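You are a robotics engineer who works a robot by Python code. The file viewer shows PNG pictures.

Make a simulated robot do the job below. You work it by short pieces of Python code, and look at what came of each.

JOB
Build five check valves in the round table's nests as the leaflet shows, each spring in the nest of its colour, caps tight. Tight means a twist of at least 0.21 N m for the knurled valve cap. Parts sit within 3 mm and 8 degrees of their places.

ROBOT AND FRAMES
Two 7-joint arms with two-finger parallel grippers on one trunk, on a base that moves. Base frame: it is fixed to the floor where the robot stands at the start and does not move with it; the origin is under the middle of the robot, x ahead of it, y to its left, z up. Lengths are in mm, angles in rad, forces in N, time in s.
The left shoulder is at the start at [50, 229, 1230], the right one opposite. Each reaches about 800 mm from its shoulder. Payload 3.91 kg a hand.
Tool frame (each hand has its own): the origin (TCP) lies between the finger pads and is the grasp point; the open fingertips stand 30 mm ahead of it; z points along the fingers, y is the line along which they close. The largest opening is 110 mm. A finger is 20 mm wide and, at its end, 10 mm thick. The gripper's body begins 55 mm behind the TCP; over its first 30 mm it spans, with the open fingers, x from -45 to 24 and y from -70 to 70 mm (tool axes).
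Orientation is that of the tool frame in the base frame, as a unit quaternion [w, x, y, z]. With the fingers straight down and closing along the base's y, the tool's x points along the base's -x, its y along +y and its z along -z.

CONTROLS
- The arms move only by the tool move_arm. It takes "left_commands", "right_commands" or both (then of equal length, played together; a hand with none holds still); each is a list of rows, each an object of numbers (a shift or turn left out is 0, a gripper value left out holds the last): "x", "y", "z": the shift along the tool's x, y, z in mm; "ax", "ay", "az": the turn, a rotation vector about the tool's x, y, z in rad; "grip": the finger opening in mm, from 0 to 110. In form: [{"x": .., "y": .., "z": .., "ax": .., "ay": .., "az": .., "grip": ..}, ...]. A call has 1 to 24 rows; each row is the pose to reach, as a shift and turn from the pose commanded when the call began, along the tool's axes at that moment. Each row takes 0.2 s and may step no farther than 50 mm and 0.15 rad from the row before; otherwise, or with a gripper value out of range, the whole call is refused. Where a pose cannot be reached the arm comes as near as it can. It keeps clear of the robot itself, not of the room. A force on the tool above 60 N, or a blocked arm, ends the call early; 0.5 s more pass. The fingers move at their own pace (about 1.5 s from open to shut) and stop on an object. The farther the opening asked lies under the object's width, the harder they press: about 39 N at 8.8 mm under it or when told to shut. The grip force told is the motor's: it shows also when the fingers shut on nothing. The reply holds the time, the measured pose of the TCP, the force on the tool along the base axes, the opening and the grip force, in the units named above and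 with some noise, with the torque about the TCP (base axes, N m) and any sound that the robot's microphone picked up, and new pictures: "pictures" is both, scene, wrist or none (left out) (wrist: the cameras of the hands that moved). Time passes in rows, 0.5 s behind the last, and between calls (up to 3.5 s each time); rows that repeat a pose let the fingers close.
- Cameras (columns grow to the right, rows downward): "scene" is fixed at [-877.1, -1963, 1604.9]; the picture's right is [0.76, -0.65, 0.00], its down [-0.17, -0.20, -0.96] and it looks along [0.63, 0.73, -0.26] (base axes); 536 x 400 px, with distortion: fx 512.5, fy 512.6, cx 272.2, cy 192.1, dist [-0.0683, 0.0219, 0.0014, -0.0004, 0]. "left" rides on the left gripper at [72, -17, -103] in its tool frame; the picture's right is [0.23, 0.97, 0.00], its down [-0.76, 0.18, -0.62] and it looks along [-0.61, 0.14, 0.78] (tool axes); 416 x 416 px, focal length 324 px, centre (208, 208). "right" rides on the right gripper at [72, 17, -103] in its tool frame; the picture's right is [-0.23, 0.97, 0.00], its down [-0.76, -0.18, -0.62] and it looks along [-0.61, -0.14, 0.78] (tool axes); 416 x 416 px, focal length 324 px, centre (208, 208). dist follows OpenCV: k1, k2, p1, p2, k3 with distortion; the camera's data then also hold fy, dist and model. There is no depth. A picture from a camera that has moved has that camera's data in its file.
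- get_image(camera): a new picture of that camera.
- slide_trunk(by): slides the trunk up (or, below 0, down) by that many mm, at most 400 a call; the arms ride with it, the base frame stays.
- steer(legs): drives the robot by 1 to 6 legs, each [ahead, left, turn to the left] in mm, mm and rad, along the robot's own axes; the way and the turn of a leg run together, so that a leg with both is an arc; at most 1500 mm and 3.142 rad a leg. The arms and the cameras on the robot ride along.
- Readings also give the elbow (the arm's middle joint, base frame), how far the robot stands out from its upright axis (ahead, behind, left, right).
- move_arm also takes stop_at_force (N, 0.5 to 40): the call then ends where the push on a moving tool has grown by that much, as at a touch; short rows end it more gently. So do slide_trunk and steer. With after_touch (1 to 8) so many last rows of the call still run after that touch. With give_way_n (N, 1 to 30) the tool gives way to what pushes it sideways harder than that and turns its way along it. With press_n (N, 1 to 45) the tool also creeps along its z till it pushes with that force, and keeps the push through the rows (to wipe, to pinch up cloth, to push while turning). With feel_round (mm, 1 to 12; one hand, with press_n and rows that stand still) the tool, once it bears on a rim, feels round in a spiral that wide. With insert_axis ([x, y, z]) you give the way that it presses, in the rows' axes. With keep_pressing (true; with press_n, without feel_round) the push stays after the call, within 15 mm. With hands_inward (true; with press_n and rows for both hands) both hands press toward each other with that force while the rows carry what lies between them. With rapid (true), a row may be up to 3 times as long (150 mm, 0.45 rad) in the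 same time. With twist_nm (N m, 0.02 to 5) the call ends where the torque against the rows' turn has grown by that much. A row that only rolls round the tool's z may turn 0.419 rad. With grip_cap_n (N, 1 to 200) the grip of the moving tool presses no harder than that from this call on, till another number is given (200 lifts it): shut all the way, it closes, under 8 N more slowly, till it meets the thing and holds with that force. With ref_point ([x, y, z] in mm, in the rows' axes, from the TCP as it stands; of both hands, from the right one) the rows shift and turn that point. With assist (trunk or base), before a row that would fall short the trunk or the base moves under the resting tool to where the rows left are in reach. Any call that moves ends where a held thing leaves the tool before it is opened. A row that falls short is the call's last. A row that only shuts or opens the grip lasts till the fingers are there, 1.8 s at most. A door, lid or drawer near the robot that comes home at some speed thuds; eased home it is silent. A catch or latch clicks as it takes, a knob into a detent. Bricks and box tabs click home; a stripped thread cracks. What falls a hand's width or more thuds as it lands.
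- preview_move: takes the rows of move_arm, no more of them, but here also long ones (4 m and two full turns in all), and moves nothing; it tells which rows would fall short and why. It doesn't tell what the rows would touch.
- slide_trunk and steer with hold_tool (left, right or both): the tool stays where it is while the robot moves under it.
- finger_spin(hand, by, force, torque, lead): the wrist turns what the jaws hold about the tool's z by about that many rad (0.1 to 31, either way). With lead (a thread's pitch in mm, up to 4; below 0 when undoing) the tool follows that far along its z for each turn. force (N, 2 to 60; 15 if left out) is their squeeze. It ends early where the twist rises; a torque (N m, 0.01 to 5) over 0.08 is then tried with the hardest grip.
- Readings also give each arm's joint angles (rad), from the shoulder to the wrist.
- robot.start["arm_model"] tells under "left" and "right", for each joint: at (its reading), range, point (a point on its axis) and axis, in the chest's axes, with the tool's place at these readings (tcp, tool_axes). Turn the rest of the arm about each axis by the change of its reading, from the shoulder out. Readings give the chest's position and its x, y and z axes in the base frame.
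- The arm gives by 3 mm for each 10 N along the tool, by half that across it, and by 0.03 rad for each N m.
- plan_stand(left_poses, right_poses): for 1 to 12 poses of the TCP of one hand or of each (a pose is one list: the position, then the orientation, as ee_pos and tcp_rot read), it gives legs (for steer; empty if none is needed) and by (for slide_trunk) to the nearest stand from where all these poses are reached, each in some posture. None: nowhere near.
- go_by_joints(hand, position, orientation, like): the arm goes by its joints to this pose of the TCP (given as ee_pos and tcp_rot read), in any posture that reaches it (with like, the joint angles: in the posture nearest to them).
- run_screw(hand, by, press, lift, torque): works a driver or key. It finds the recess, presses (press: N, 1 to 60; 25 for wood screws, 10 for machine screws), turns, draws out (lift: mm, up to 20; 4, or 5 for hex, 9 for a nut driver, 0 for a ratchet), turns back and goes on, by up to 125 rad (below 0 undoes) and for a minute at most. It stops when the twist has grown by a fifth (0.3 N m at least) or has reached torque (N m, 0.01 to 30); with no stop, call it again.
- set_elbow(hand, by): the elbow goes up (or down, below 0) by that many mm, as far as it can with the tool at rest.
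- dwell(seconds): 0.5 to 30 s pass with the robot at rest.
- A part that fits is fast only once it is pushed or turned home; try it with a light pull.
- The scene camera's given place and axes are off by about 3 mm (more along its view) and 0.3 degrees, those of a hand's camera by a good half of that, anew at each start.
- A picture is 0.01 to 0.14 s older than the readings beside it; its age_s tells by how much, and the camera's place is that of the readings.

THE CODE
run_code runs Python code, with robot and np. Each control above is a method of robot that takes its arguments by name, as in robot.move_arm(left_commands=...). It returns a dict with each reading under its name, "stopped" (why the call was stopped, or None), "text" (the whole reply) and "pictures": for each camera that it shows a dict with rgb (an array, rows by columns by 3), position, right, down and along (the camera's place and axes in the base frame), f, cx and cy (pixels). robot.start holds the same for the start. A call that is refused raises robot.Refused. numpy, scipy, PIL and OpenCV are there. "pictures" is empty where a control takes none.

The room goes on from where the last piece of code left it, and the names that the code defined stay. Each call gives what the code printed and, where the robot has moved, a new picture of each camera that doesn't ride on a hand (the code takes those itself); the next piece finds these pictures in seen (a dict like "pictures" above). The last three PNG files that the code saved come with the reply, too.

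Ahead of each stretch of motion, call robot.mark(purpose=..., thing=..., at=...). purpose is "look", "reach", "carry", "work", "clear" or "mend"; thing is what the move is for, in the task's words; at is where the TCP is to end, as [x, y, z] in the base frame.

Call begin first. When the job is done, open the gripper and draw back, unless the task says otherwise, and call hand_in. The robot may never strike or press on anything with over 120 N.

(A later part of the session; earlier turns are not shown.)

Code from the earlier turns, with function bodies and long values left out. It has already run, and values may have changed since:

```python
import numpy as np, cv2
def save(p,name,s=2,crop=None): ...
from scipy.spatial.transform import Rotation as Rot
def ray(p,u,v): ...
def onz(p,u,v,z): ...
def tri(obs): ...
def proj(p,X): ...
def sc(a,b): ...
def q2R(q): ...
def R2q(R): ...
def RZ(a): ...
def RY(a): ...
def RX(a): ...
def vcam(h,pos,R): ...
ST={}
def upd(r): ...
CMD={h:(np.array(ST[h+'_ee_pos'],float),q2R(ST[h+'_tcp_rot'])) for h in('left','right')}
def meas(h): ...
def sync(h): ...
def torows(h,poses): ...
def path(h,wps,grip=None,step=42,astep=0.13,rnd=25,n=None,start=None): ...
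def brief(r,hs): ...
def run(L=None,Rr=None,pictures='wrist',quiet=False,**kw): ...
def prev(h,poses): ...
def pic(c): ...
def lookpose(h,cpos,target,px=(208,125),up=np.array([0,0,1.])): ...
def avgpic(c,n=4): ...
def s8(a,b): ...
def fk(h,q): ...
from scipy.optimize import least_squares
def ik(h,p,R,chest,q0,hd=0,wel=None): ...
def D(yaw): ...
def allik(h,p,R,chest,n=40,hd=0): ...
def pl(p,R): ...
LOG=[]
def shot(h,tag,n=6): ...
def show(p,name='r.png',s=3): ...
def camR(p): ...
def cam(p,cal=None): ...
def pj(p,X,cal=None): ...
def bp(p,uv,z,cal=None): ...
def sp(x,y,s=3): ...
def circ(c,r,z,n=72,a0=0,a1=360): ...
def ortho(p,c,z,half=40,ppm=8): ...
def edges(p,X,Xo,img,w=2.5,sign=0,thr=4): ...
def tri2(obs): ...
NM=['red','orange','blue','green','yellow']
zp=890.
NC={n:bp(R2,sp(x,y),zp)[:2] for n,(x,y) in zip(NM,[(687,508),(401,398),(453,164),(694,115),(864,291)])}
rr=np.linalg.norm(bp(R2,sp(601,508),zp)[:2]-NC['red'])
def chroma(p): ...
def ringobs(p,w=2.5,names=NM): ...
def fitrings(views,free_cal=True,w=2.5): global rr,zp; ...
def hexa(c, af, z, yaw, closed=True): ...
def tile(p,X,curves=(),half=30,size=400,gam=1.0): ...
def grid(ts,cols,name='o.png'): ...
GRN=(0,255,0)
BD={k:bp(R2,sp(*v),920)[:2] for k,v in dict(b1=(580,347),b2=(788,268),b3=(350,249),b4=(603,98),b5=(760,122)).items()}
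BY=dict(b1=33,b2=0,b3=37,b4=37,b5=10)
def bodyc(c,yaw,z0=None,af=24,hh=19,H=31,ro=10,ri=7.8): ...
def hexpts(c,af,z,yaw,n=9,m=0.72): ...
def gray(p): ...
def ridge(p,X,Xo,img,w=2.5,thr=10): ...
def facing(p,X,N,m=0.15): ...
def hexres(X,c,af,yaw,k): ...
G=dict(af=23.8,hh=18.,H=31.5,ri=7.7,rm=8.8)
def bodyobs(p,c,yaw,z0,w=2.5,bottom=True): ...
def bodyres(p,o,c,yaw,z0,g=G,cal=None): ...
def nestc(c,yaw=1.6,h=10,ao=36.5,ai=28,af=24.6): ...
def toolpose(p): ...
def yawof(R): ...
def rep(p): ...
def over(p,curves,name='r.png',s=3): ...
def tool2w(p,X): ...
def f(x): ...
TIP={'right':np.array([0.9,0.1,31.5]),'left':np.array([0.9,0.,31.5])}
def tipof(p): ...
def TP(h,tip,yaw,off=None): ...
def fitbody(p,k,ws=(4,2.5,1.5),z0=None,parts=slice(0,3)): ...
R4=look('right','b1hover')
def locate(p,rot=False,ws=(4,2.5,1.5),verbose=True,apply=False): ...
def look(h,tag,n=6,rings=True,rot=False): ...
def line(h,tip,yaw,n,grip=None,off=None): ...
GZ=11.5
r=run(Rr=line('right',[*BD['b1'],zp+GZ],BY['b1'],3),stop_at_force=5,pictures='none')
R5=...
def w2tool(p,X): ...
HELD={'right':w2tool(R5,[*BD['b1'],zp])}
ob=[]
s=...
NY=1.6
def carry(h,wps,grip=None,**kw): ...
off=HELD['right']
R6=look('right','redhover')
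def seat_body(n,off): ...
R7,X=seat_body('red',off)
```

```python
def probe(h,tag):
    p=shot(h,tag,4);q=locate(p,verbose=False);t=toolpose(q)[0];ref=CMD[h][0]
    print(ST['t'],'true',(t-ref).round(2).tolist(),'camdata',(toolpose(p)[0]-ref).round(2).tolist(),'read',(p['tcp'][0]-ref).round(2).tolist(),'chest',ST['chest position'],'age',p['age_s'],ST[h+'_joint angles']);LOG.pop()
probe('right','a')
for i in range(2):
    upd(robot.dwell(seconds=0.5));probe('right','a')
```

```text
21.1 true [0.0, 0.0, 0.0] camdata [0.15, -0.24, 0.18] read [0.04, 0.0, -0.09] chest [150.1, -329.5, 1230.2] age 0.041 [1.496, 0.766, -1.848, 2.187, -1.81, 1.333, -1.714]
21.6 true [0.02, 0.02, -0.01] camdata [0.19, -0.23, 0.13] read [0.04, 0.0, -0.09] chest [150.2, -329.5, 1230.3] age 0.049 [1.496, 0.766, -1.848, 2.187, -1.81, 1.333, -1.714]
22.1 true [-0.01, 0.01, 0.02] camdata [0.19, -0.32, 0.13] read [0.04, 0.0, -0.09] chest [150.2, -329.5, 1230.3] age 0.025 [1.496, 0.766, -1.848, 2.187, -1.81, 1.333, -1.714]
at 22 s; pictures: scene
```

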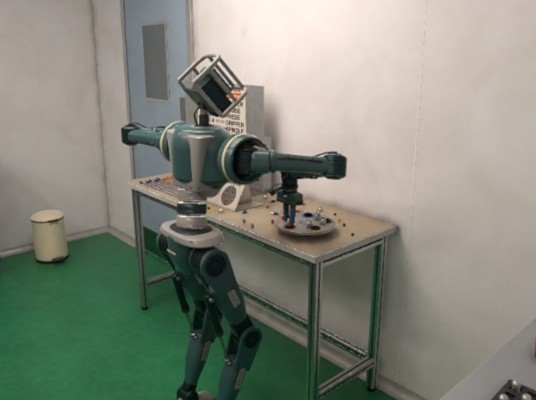

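```python
rows=[(*TP('right',[*(NC['red']+[-0.1,0.25]),zp+z],NY,off),None) for z in(7.5,4,1,-0.5,-1.2)]
r=run(Rr=rows,stop_at_force=14,pictures='none')
R8=look('right','redseat');X=tool2w(R8,off);print('bottom',(X-[*NC['red'],zp]).round(2).tolist())
over(R8,bodyc(NC['red'],NY,hh=17,H=G['H'])+[(circ(NC[n],rr,zp),GRN) for n in NM])
```

```text
right pos [ 489.3 -472.6  933.8] zaxis [0.006, 0.002, -1.0] yaw 1.3 F [2.5, -0.1, 4.5] T [-0.03, -0.04, 0.04] w 23.8 gf 23.2
  | right joints allow a turn about the tool's z of: [5.061, -1.222]
redseat shift [0.07, -0.22, 0.92] rot mrad [0.0, 0.0, -0.0] rms 0.16 [('red', 53), ('orange', 37), ('yellow', 37)]
redseat tip [489.35, -472.89, 902.01] yaw 1.24 tilt mrad [2.9, 2.4] true-cmd [-0.08, -0.47, 1.55] camdata-cmd [-0.6, -1.0, 2.5] read-cmd [-0.9, -0.0, 1.8]
bottom [-0.05, -0.12, 0.35]
at 23 s; pictures: scene, r.png
```

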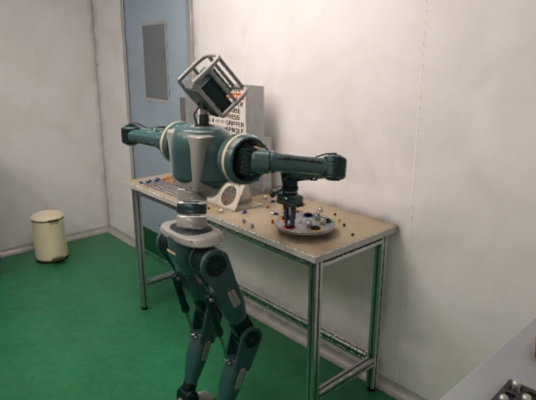

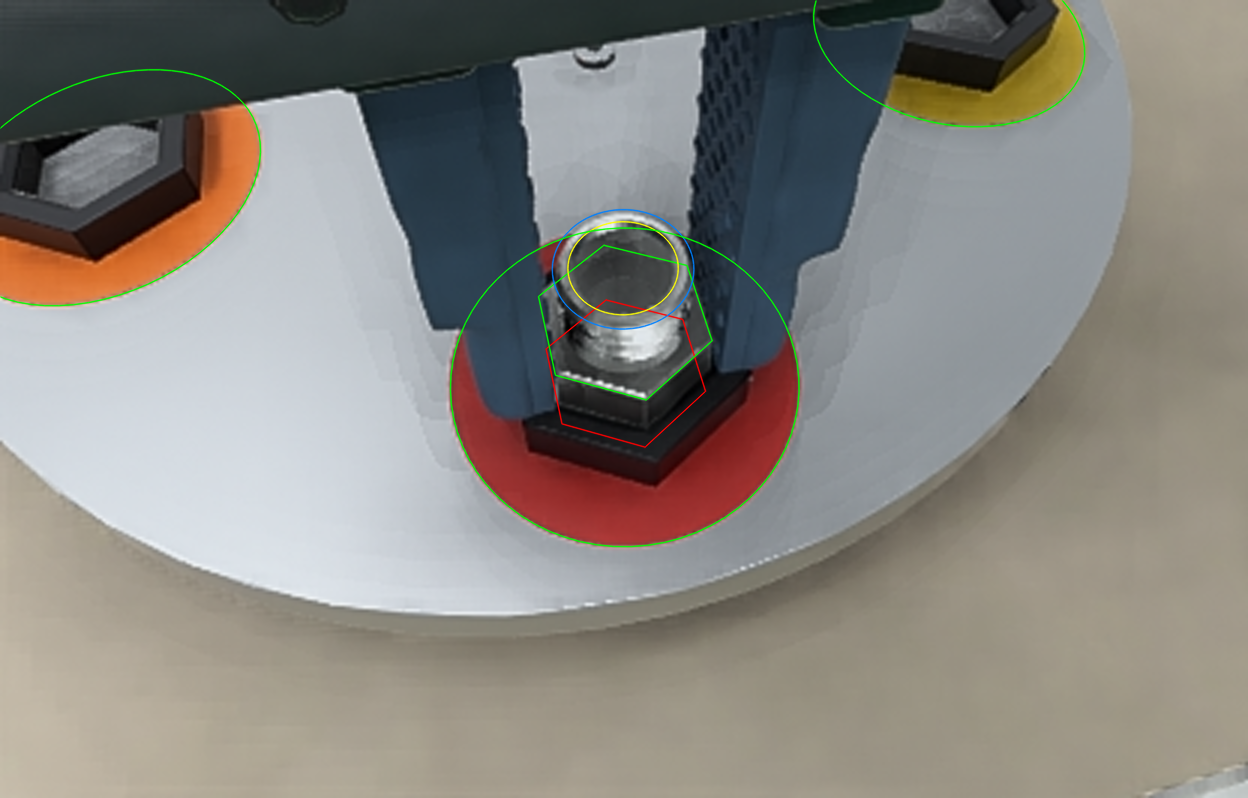

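```python
def tipnow(h): return CMD[h][0]+CMD[h][1]@TIP[h]
def A(h): return 'L' if h=='left' else 'Rr'
def release_to(h,open_w,up_z,wps,grip,thing,thing2,at):
    t=tipnow(h);y=yawof(CMD[h][1])
    robot.mark(purpose='clear',thing=thing,at=[float(t[0]),float(t[1]),float(up_z+31)])
    run(**{A(h):[(*CMD[h],open_w)]},pictures='none',quiet=True)
    robot.mark(purpose='reach',thing=thing2,at=[float(x) for x in at])
    ps=path(h,[TP(h,[t[0],t[1],up_z],y)]+wps,rnd=14)
    ps=[(p,R,open_w if p[2]-31.5<up_z-12 and i<3 else grip) for i,(p,R,_) in enumerate(ps)]
    return run(**{A(h):ps},pictures='none')
BY['b3']-=60
CMD['right']=(CMD['right'][0]-[0,0,1.2],CMD['right'][1])
release_to('right',34,zp+50,[TP('right',[*BD['b3'],zp+50],BY['b3']),TP('right',[*BD['b3'],zp+39],BY['b3'])],36,'valve body','valve body',[*BD['b3'],932])
R9=look('right','b3hover');fitbody(R9,'b3')
over(R9,bodyc(BD['b3'],BY['b3'],hh=17,H=G['H'])+[(circ(NC[n],rr,zp),GRN) for n in NM])
```

```text
right pos [ 595.8 -376.7  958.7] zaxis [-0.005, -0.003, -1.0] yaw -17.2 F [0.5, -0.2, 0.0] T [0.01, -0.03, 0.0] w 36.3 gf 0.0
  | right joints allow a turn about the tool's z of: [4.538, -1.396]
b3hover shift [-0.68, -1.77, -1.12] rot mrad [-0.0, -0.0, 0.0] rms 0.17 [('orange', 69), ('blue', 53), ('green', 9)]
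b3hover tip [595.35, -376.75, 926.93] yaw -17.31 tilt mrad [-6.3, -1.8] true-cmd [-0.91, -2.34, -1.65] camdata-cmd [-0.9, -2.3, -2.1] read-cmd [-1.5, -2.0, -1.4]
b3 [596.29, -374.5, -17.51] rms 0.11 [18, 18, 48]
at 26 s; pictures: scene, r.png
```

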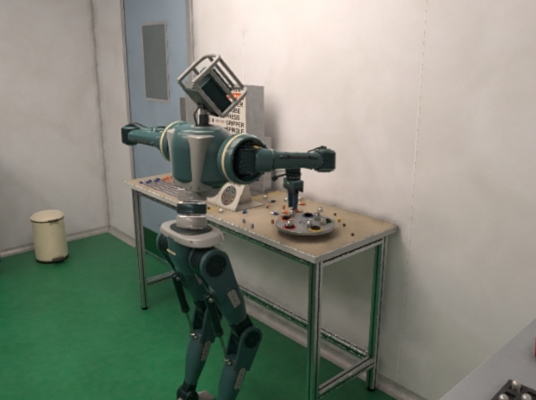

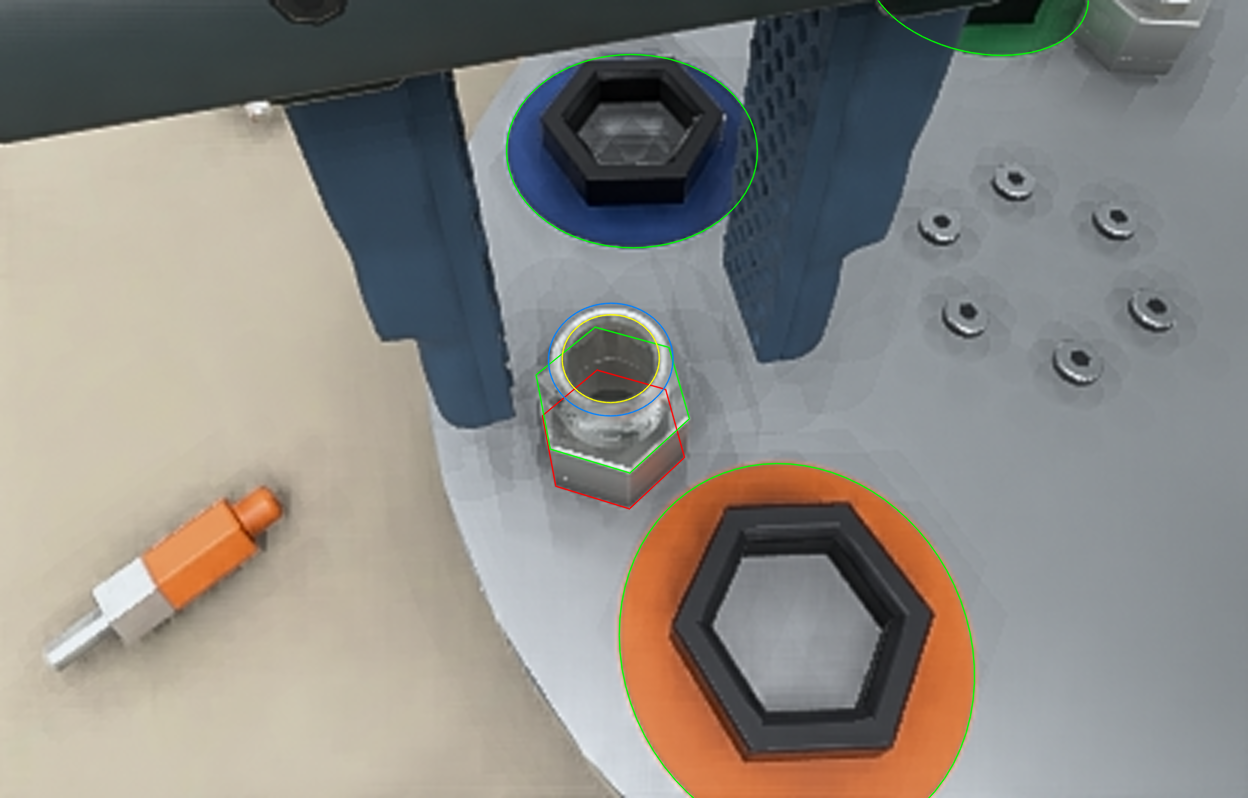

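```python
probe('right','a');print(robot.get_image(camera='right')['text'])
```

```text
26.2 true [0.04, -0.03, -0.15] camdata [0.01, 0.07, -0.47] read [-0.58, 0.36, 0.27] chest [150.1, -329.4, 1230.3] age 0.05 [1.492, 0.38, -1.726, 1.653, -1.655, 1.398, -1.553]
taken
at 26 s; pictures: none, as the robot has not moved
```

```python
def ease(h,tip,yaw,off=None,grip=None,zs=(6,2.5,0)): return [(*TP(h,np.array(tip,float)+[0,0,z],yaw,off),grip) for z in zs]
def path2(h,wps,grip=None,rnd=14,step=42):
    """as path, but with a softer start and no eased end of its own (rows of ease follow)"""
    return path(h,wps,grip=grip,rnd=rnd,step=step)
def grab_body(k,bias=(0,0,0)):
    r=run(Rr=line('right',np.array([*BD[k],zp+GZ])+bias,BY[k],3),stop_at_force=5,pictures='none',quiet=True)
    assert not r['stopped']
    run(Rr=[(*CMD['right'],17)],pictures='none')
    p=look('right',k+'grip');fitbody(p,k,parts=slice(0,2));off=w2tool(p,[*BD[k],zp]);print('held',off.round(2).tolist());return off
def body_to(k,n,off,zc=24):
    robot.mark(purpose='carry',thing='valve body',at=[*NC[n],932.])
    ps=path2('right',[TP('right',[*BD[k],zp+zc],BY[k],off),TP('right',[*NC[n],zp+zc+2],NY,off),TP('right',[*NC[n],zp+22],NY,off)],rnd=8,step=30)+ease('right',[*NC[n],zp+13.5],NY,off,zs=(5,2.2,0))
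    run(Rr=ps,pictures='none',quiet=True)
    p=look('right',n+'hover');X=tool2w(p,off);print('bottom',(X-[*NC[n],zp]).round(2).tolist())
    over(p,bodyc(X[:2],yawof(toolpose(p)[1]),z0=X[2],hh=17,H=G['H'])+[(circ(NC[m],rr,zp),GRN) for m in NM]+nestc(NC[n],h=9.5,ao=35,af=25)[1:3]);return p
off=grab_body('b3',(-0.3,-1.0,-0.7))
p=body_to('b3','orange',off)
```

```text
right pos [ 596.7 -374.8  930.1] zaxis [0.006, -0.001, -1.0] yaw -17.1 F [-0.2, -0.1, 0.2] T [0.0, -0.03, -0.02] w 23.4 gf 23.3
  | right joints allow a turn about the tool's z of: [4.538, -1.396]
b3grip shift [-0.07, 1.42, -0.93] rot mrad [0.0, 0.0, 0.0] rms 0.07 [('orange', 65)]
b3grip tip [596.36, -373.72, 899.08] yaw -17.24 tilt mrad [5.6, -1.0] true-cmd [0.19, 1.81, -1.3] camdata-cmd [1.0, 1.5, -1.5] read-cmd [-0.1, 1.1, -1.8]
b3 [596.44, -373.77, -17.44] rms 0.12 [18, 18]
held [0.86, 0.07, 41.0]
orangehover shift [-0.74, 0.21, 1.21] rot mrad [-0.0, 0.0, 0.0] rms 0.14 [('red', 33), ('orange', 51), ('blue', 14)]
orangehover tip [550.59, -383.21, 914.13] yaw 1.50 tilt mrad [1.0, 1.5] true-cmd [-0.97, 0.02, 1.55] camdata-cmd [-0.9, -0.8, 1.4] read-cmd [-2.3, -1.6, 1.6]
bottom [-0.93, 0.08, 15.05]
at 31 s; pictures: scene, r.png
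```

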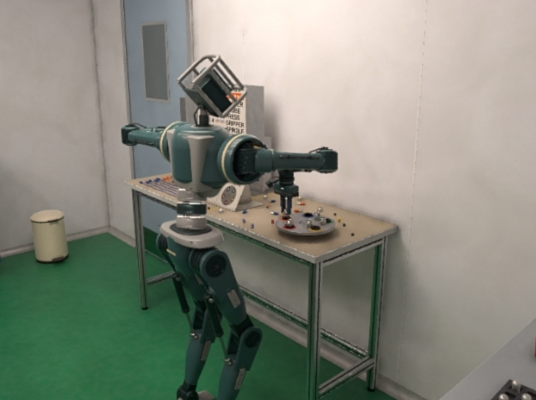

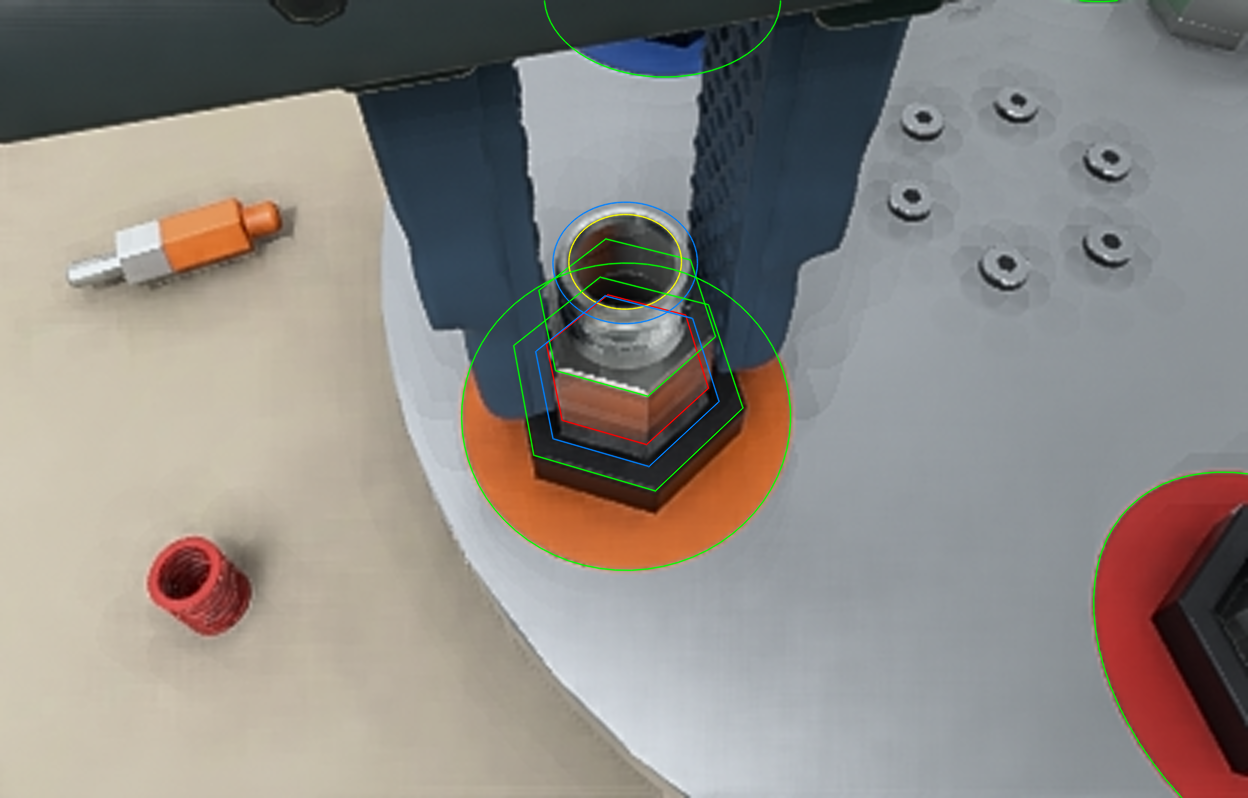

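```python
def look(h,tag,n=6,rings=True,rot=False,gain=1.0):
    p=shot(h,tag,n);p['raw']={k:p[k].copy() for k in('position','right','down','along')}
    t,R=toolpose(p);cp=CMD[h][0]
    p['position']=p['position']+0.3*(cp-t)+0.25*(p['tcp'][0]-t)
    if rings:
        try: p.update(locate(p,rot))
        except ValueError: print('no rings')
    t2,R=toolpose(p)
    print(tag,'tip',tipof(p).round(2).tolist(),'yaw %.2f'%yawof(R),'tilt mrad',(R[:2,2]*1000).round(1).tolist(),'true-cmd',(t2-cp).round(2).tolist(),'camdata-cmd',(t-cp).round(1).tolist(),'read-cmd',(p['tcp'][0]-cp).round(1).tolist())
    CMD[h]=(cp+gain*(t2-cp),CMD[h][1])
    return p
CMD['right']=(CMD['right'][0],D(NY))
def seat_body(n,off,zend=-1.2):
    rows=[(*TP('right',[*NC[n],zp+z],NY,off),None) for z in(11,7.5,4,1,zend)]
    r=run(Rr=rows,stop_at_force=14,pictures='none')
    p=look('right',n+'seat',gain=0.0);X=tool2w(p,off);print('bottom',(X-[*NC[n],zp]).round(2).tolist())
    over(p,bodyc(NC[n],NY,hh=17,H=G['H'])+[(circ(NC[m],rr,zp),GRN) for m in NM]);return X[2]-zp
seat_body('orange',off,-0.6)
```

```text
right pos [ 552.1 -384.   931.8] zaxis [0.002, 0.0, -1.0] yaw 1.6 F [-0.8, -3.6, 3.8] T [-0.02, 0.06, -0.01] w 23.4 gf 23.2
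  | right joints allow a turn about the tool's z of: [5.061, -1.222]
orangeseat shift [0.53, 0.8, 0.2] rot mrad [-0.0, 0.0, -0.0] rms 0.10 [('red', 29), ('orange', 53)]
orangeseat tip [551.95, -383.04, 899.98] yaw 1.57 tilt mrad [1.5, -2.7] true-cmd [0.38, 0.32, 1.5] camdata-cmd [-0.1, -0.7, 1.9] read-cmd [-0.3, -0.6, 1.8]
bottom [0.44, 0.21, 0.9]
at 32 s; pictures: scene, r.png
```

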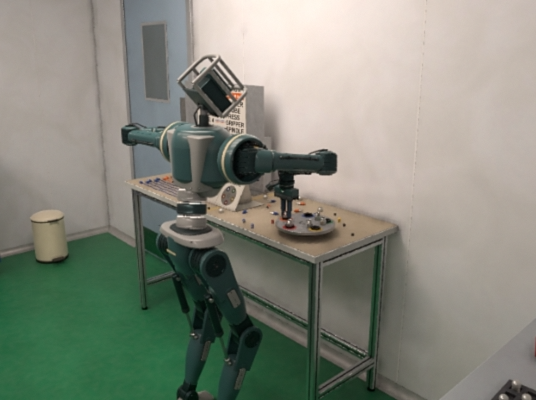

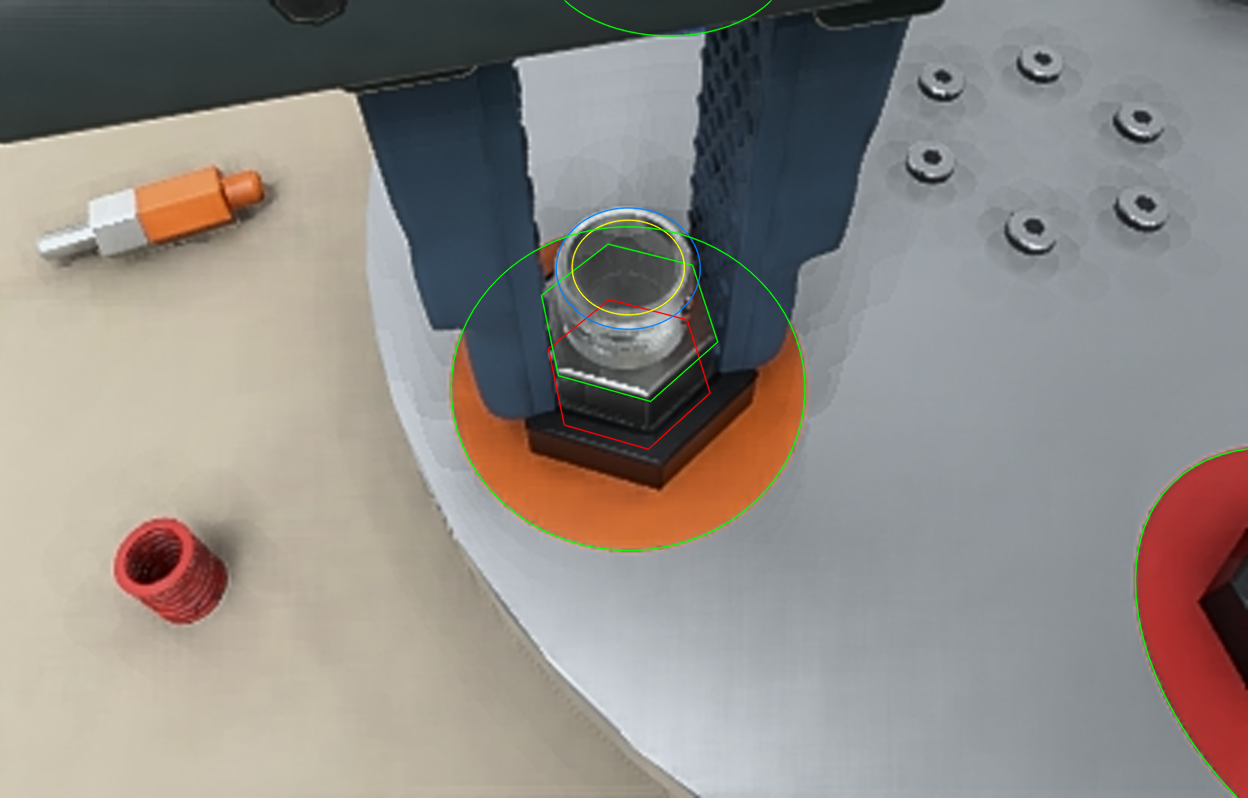

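```python
TIP['right']=np.array([0.8,0.05,31.8]);GZ=12
def release_to(h,open_w,up_z,wps,tail,grip,thing,thing2,at):
    t=tipnow(h);y=yawof(CMD[h][1])
    robot.mark(purpose='clear',thing=thing,at=[float(t[0]),float(t[1]),float(up_z+31)])
    run(**{A(h):[(*CMD[h],open_w)]},pictures='none',quiet=True)
    robot.mark(purpose='reach',thing=thing2,at=[float(x) for x in at])
    ps=path(h,[TP(h,[t[0],t[1],up_z],y)]+wps,rnd=14)+tail
    ps=[(p,R,open_w if p[2]-31.5<up_z-12 and i<3 else grip) for i,(p,R,_) in enumerate(ps)]
    return run(**{A(h):ps},pictures='none',quiet=True)
def to_body(k):
    release_to('right',34,zp+52,[TP('right',[*BD[k],zp+52],BY[k]),TP('right',[*BD[k],zp+46],BY[k])],ease('right',[*BD[k],zp+39],BY[k],zs=(3,0)),36,'valve body','valve body',[*BD[k],932])
    p=look('right',k+'hover',gain=.6);fitbody(p,k)
    over(p,bodyc(BD[k],BY[k],hh=17,H=G['H'])+[(circ(NC[n],rr,zp),GRN) for n in NM]);return p
BY['b4']-=60
for k in('b4','b5','b2'): BD[k]=BD[k]+[0.9,-0.25]
p=to_body('b4')
```

```text
b4hover shift [0.5, 0.61, 0.28] rot mrad [-0.0, 0.0, 0.0] rms 0.18 [('blue', 65), ('green', 13), ('yellow', 23)]
b4hover tip [648.67, -479.4, 929.54] yaw -26.87 tilt mrad [-1.4, 3.4] true-cmd [0.18, -0.21, 0.96] camdata-cmd [-0.5, -1.4, 0.4] read-cmd [-0.4, -0.8, 2.0]
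b4 [648.14, -479.39, -25.28] rms 0.11 [18, 18, 48]
at 35 s; pictures: scene, r.png
```

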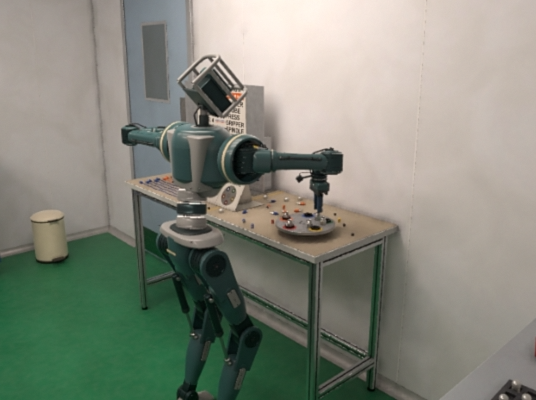

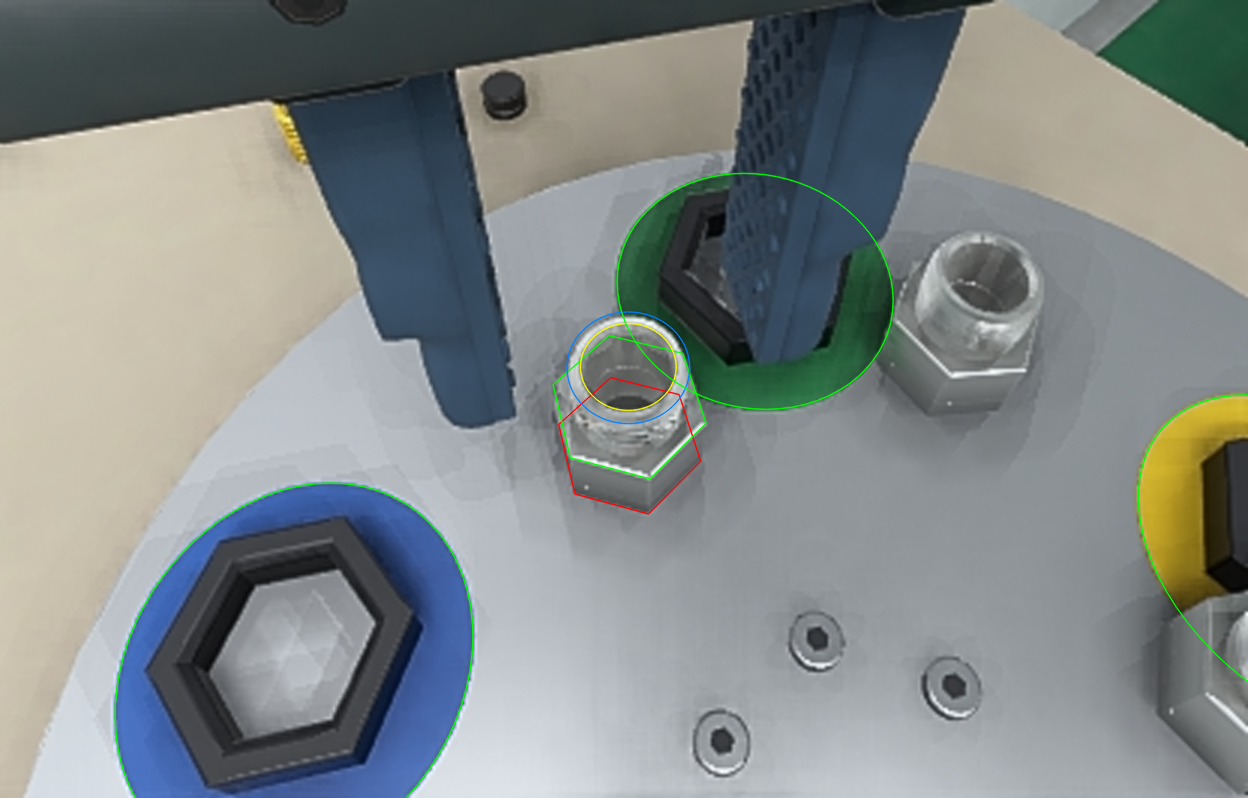

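```python
def grab_body(k,bias=(0,0,0)):
    r=run(Rr=line('right',np.array([*BD[k],zp+GZ])+bias,BY[k],3),stop_at_force=5,pictures='none',quiet=True)
    assert not r['stopped']
    run(Rr=[(*CMD['right'],17)],pictures='none')
    p=look('right',k+'grip',gain=.5);fitbody(p,k,parts=slice(0,2));off=w2tool(p,[*BD[k],zp]);print('held',off.round(2).tolist());return off
def do_body(k,n,zc=24):
    global off
    off=grab_body(k);assert 22.5<ST['right_grip_width']<25
    p=body_to(k,n,off,zc);X=tool2w(p,off);assert np.linalg.norm(X[:2]-NC[n])<2.5
    return seat_body(n,off,-1.0)
do_body('b4','blue')
```

```text
right pos [ 648.5 -478.6  933.2] zaxis [-0.005, 0.003, -1.0] yaw -25.3 F [0.0, -0.5, 0.1] T [0.0, 0.01, 0.01] w 23.5 gf 23.7
  | right joints allow a turn about the tool's z of: [4.712, -1.222]
b4grip shift [-0.42, 0.67, 0.06] rot mrad [-0.0, 0.0, -0.0] rms 0.15 [('blue', 76), ('yellow', 13)]
b4grip tip [647.59, -477.62, 901.66] yaw -25.23 tilt mrad [-3.5, 4.0] true-cmd [-0.44, 1.64, 0.08] camdata-cmd [0.1, 1.5, 0.1] read-cmd [-0.3, 1.2, -0.2]
b4 [648.76, -478.14, -25.14] rms 0.11 [15, 18]
held [-0.54, 0.06, 43.88]
bluehover shift [1.3, -0.41, 0.35] rot mrad [0.0, 0.0, -0.0] rms 0.17 [('blue', 54), ('green', 46)]
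bluehover tip [655.81, -415.24, 915.73] yaw 1.41 tilt mrad [0.8, -0.8] true-cmd [1.67, -1.32, 0.58] camdata-cmd [0.6, -1.4, 0.4] read-cmd [0.5, -1.2, 0.1]
bottom [1.71, -1.36, 14.08]
right pos [ 654.4 -413.3  934.6] zaxis [0.002, -0.002, -1.0] yaw 1.5 F [-0.5, -2.4, 4.0] T [-0.08, 0.09, -0.02] w 23.5 gf 23.4
  | right joints allow a turn about the tool's z of: [5.061, -0.873]
blueseat shift [0.09, 0.04, 0.87] rot mrad [0.0, 0.0, -0.0] rms 0.18 [('blue', 52), ('green', 41)]
blueseat tip [654.13, -413.71, 902.38] yaw 1.38 tilt mrad [1.0, -5.8] true-cmd [-0.01, 0.37, 1.73] camdata-cmd [0.1, 0.4, 0.7] read-cmd [-0.5, 0.6, 2.1]
bottom [0.04, 0.11, 0.73]
at 41 s; pictures: scene, r.png
```

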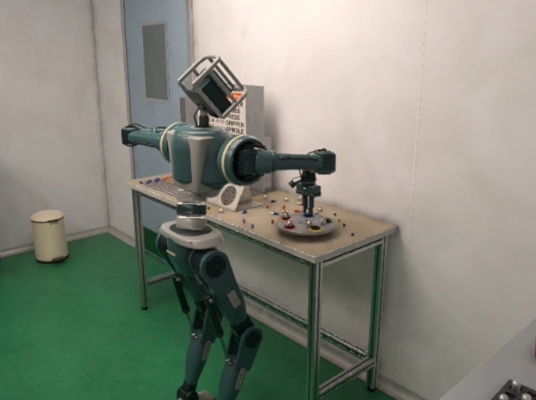

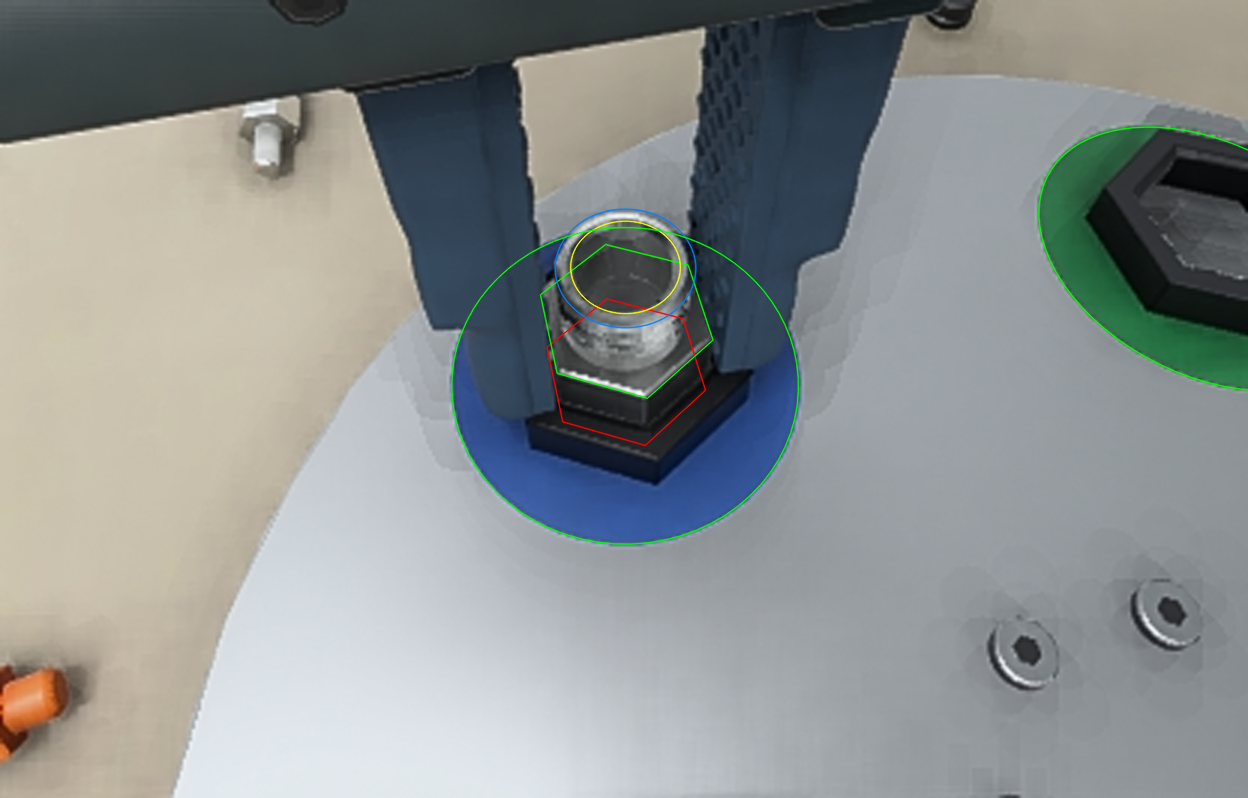

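```python
p=to_body('b5')
```

```text
b5hover shift [0.06, 0.21, -0.36] rot mrad [0.0, -0.0, -0.0] rms 0.25 [('blue', 31), ('green', 31), ('yellow', 44)]
b5hover tip [621.26, -536.94, 927.96] yaw -5.74 tilt mrad [0.8, -3.6] true-cmd [-0.27, 1.81, -0.61] camdata-cmd [-0.2, 2.5, -0.2] read-cmd [-0.9, 2.0, -0.6]
b5 [621.44, -538.47, -5.14] rms 0.13 [18, 18, 43]
at 44 s; pictures: scene, r.png
```

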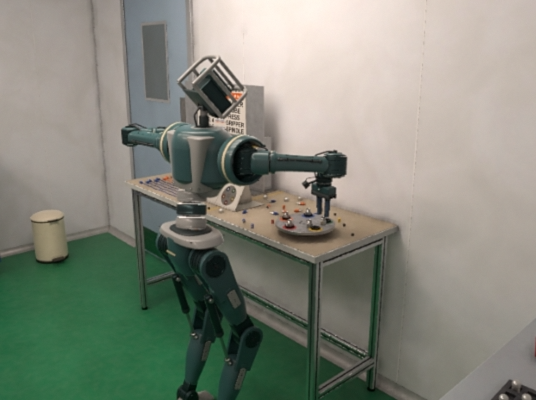

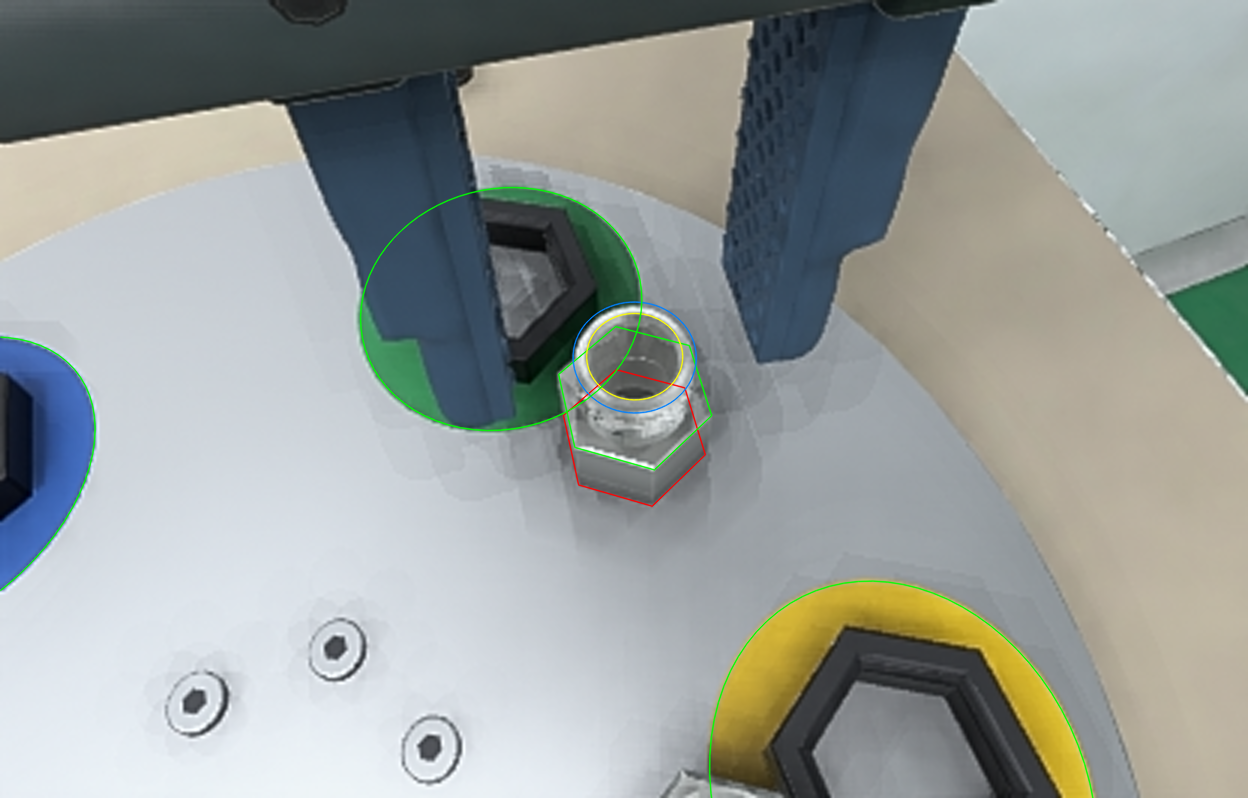

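```python
z=do_body('b5','green');print(z)
import shutil;shutil.copy('r.png','r0.png')
if z<1.5: p=to_body('b2')
```

```text
right pos [ 620.1 -539.   933.3] zaxis [0.0, 0.0, -1.0] yaw -5.3 F [-0.8, 0.5, -0.2] T [0.0, 0.0, 0.01] w 23.7 gf 23.5
  | right joints allow a turn about the tool's z of: [5.061, -0.873]
b5grip shift [0.16, 0.43, -0.79] rot mrad [0.0, -0.0, -0.0] rms 0.12 [('green', 32), ('yellow', 46)]
b5grip tip [620.57, -538.66, 900.72] yaw -5.47 tilt mrad [0.3, -2.6] true-cmd [-0.88, -0.11, -0.86] camdata-cmd [-1.1, -1.0, -0.1] read-cmd [-2.1, -0.4, -0.1]
b5 [622.23, -538.82, -5.65] rms 0.11 [8, 14]
held [-0.87, 0.08, 42.95]
greenhover shift [0.51, -0.24, 0.36] rot mrad [-0.0, 0.0, 0.0] rms 0.19 [('blue', 39), ('green', 51)]
greenhover tip [656.87, -523.02, 914.08] yaw 1.31 tilt mrad [-2.6, -0.7] true-cmd [0.31, -0.37, -0.14] camdata-cmd [-0.4, 0.1, -1.2] read-cmd [-0.1, -0.6, 0.2]
bottom [0.2, -0.4, 13.36]
right pos [ 655.9 -523.4  932.3] zaxis [-0.002, -0.0, -1.0] yaw 1.5 F [-0.1, -0.5, 2.1] T [0.0, 0.02, 0.01] w 23.7 gf 23.6
  | right joints allow a turn about the tool's z of: [5.236, -0.698]
greenseat shift [1.12, 0.16, 1.07] rot mrad [-0.0, 0.0, 0.0] rms 0.14 [('blue', 33), ('green', 48)]
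greenseat tip [656.96, -522.64, 901.71] yaw 1.36 tilt mrad [-3.8, -0.4] true-cmd [0.43, 0.01, 1.99] camdata-cmd [-0.7, 0.1, 1.6] read-cmd [-1.5, -0.7, 0.8]
bottom [0.27, -0.01, 0.98]
0.9841722072853827
b2hover shift [-0.27, -0.52, -0.06] rot mrad [0.0, -0.0, -0.0] rms 0.16 [('red', 28), ('blue', 27), ('green', 27), ('yellow', 54)]
b2hover tip [551.38, -525.23, 928.37] yaw -1.48 tilt mrad [-2.7, 3.0] true-cmd [-1.36, 0.78, -0.21] camdata-cmd [-2.0, 1.4, -0.2] read-cmd [-0.8, 2.7, -0.2]
b2 [552.99, -526.14, -1.26] rms 0.15 [5, 11, 45]
at 53 s; pictures: scene, r0.png, r.png
```

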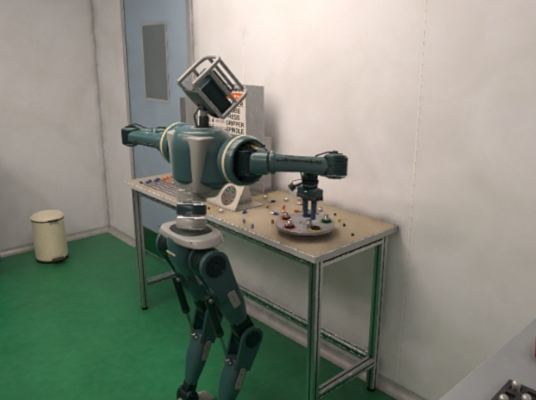

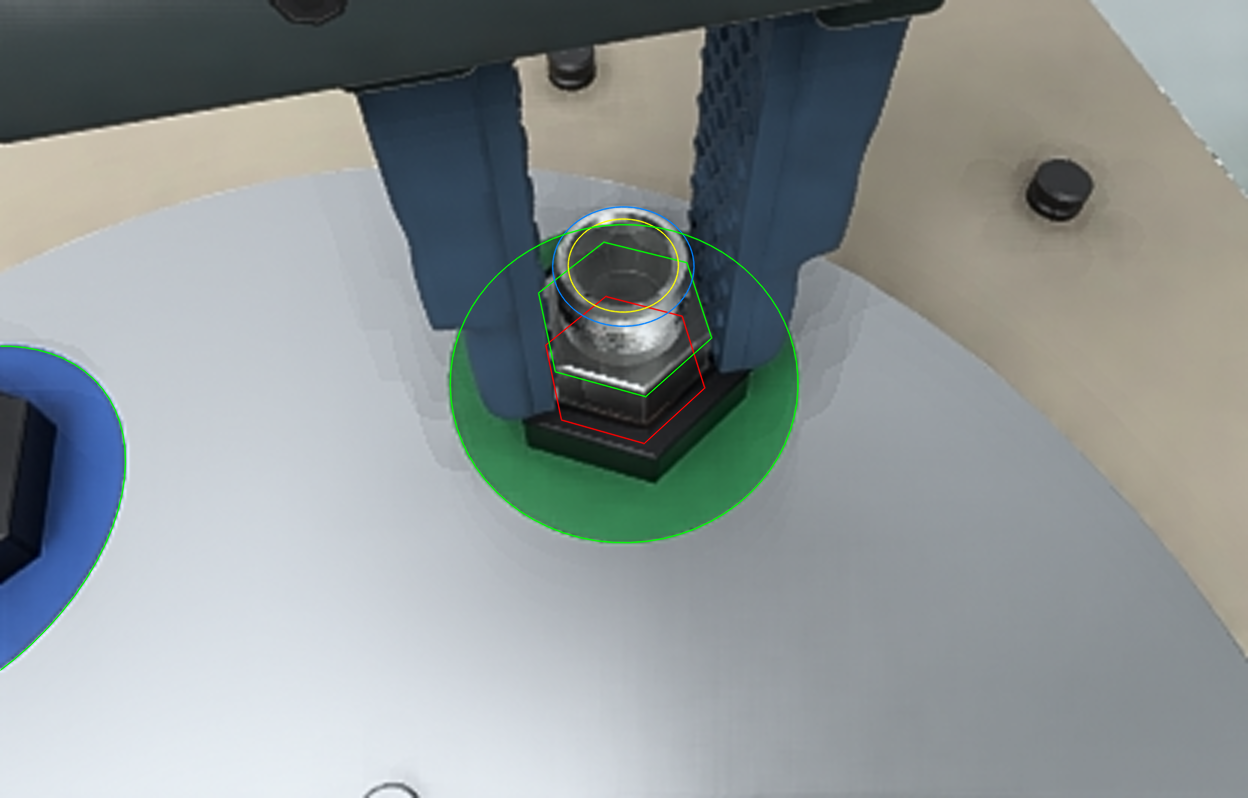

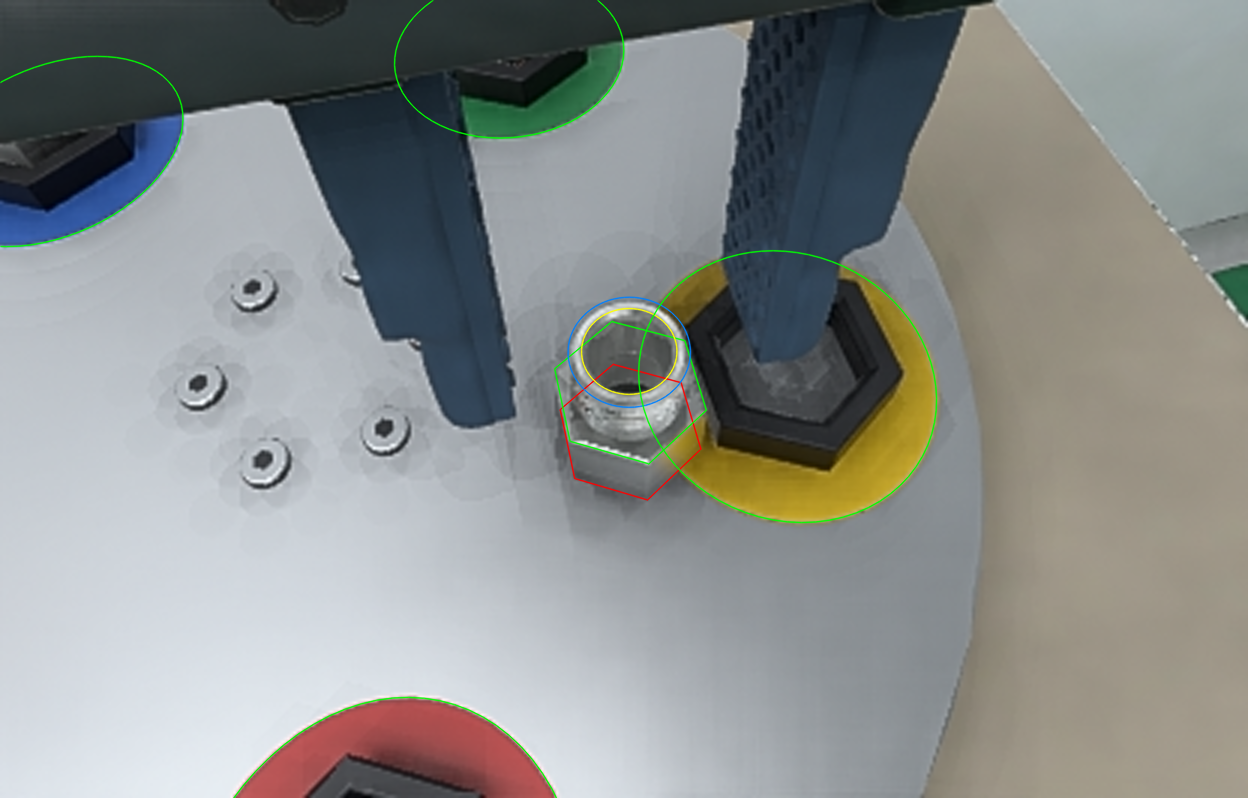

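```python
GZ=12.6
z=do_body('b2','yellow',zc=26);print(z)
```

```text
right pos [ 554.2 -525.2  934. ] zaxis [-0.004, 0.002, -1.0] yaw -1.4 F [-0.6, -0.3, -1.0] T [0.01, 0.0, 0.01] w 23.3 gf 23.4
  | right joints allow a turn about the tool's z of: [5.061, -1.047]
b2grip shift [0.54, 0.25, -1.39] rot mrad [-0.0, -0.0, 0.0] rms 0.11 [('red', 28), ('yellow', 45)]
b2grip tip [553.64, -524.92, 901.43] yaw -1.48 tilt mrad [-3.1, 4.3] true-cmd [0.75, 1.08, -0.75] camdata-cmd [0.2, 1.3, 1.4] read-cmd [0.4, 1.0, 0.0]
b2 [552.12, -526.46, -2.53] rms 0.13 [2, 10]
held [2.24, -1.57, 43.65]
yellowhover shift [0.07, -0.88, 0.17] rot mrad [-0.0, -0.0, 0.0] rms 0.14 [('red', 13), ('green', 12), ('yellow', 51)]
yellowhover tip [557.54, -557.38, 916.41] yaw 1.20 tilt mrad [-1.9, 4.9] true-cmd [0.02, -0.5, 1.48] camdata-cmd [0.1, 1.2, 1.8] read-cmd [-0.3, -0.6, 2.1]
bottom [-0.07, -0.27, 14.98]
right pos [ 556.7 -558.1  934.5] zaxis [-0.002, 0.002, -1.0] yaw 1.3 F [-0.4, -3.5, 5.2] T [-0.06, 0.05, 0.03] w 23.3 gf 23.3
  | right joints allow a turn about the tool's z of: [5.061, -0.873]
yellowseat shift [1.21, -0.39, -1.28] rot mrad [0.0, 0.0, -0.0] rms 0.09 [('red', 13), ('yellow', 47)]
yellowseat tip [557.45, -558.44, 900.9] yaw 1.38 tilt mrad [-3.7, -1.1] true-cmd [-0.01, -1.37, 0.46] camdata-cmd [-1.8, -1.6, 2.6] read-cmd [-1.7, -1.0, 2.3]
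bottom [-0.18, -1.41, -0.52]
-0.5248141237433401
at 58 s; pictures: scene, r.png
```

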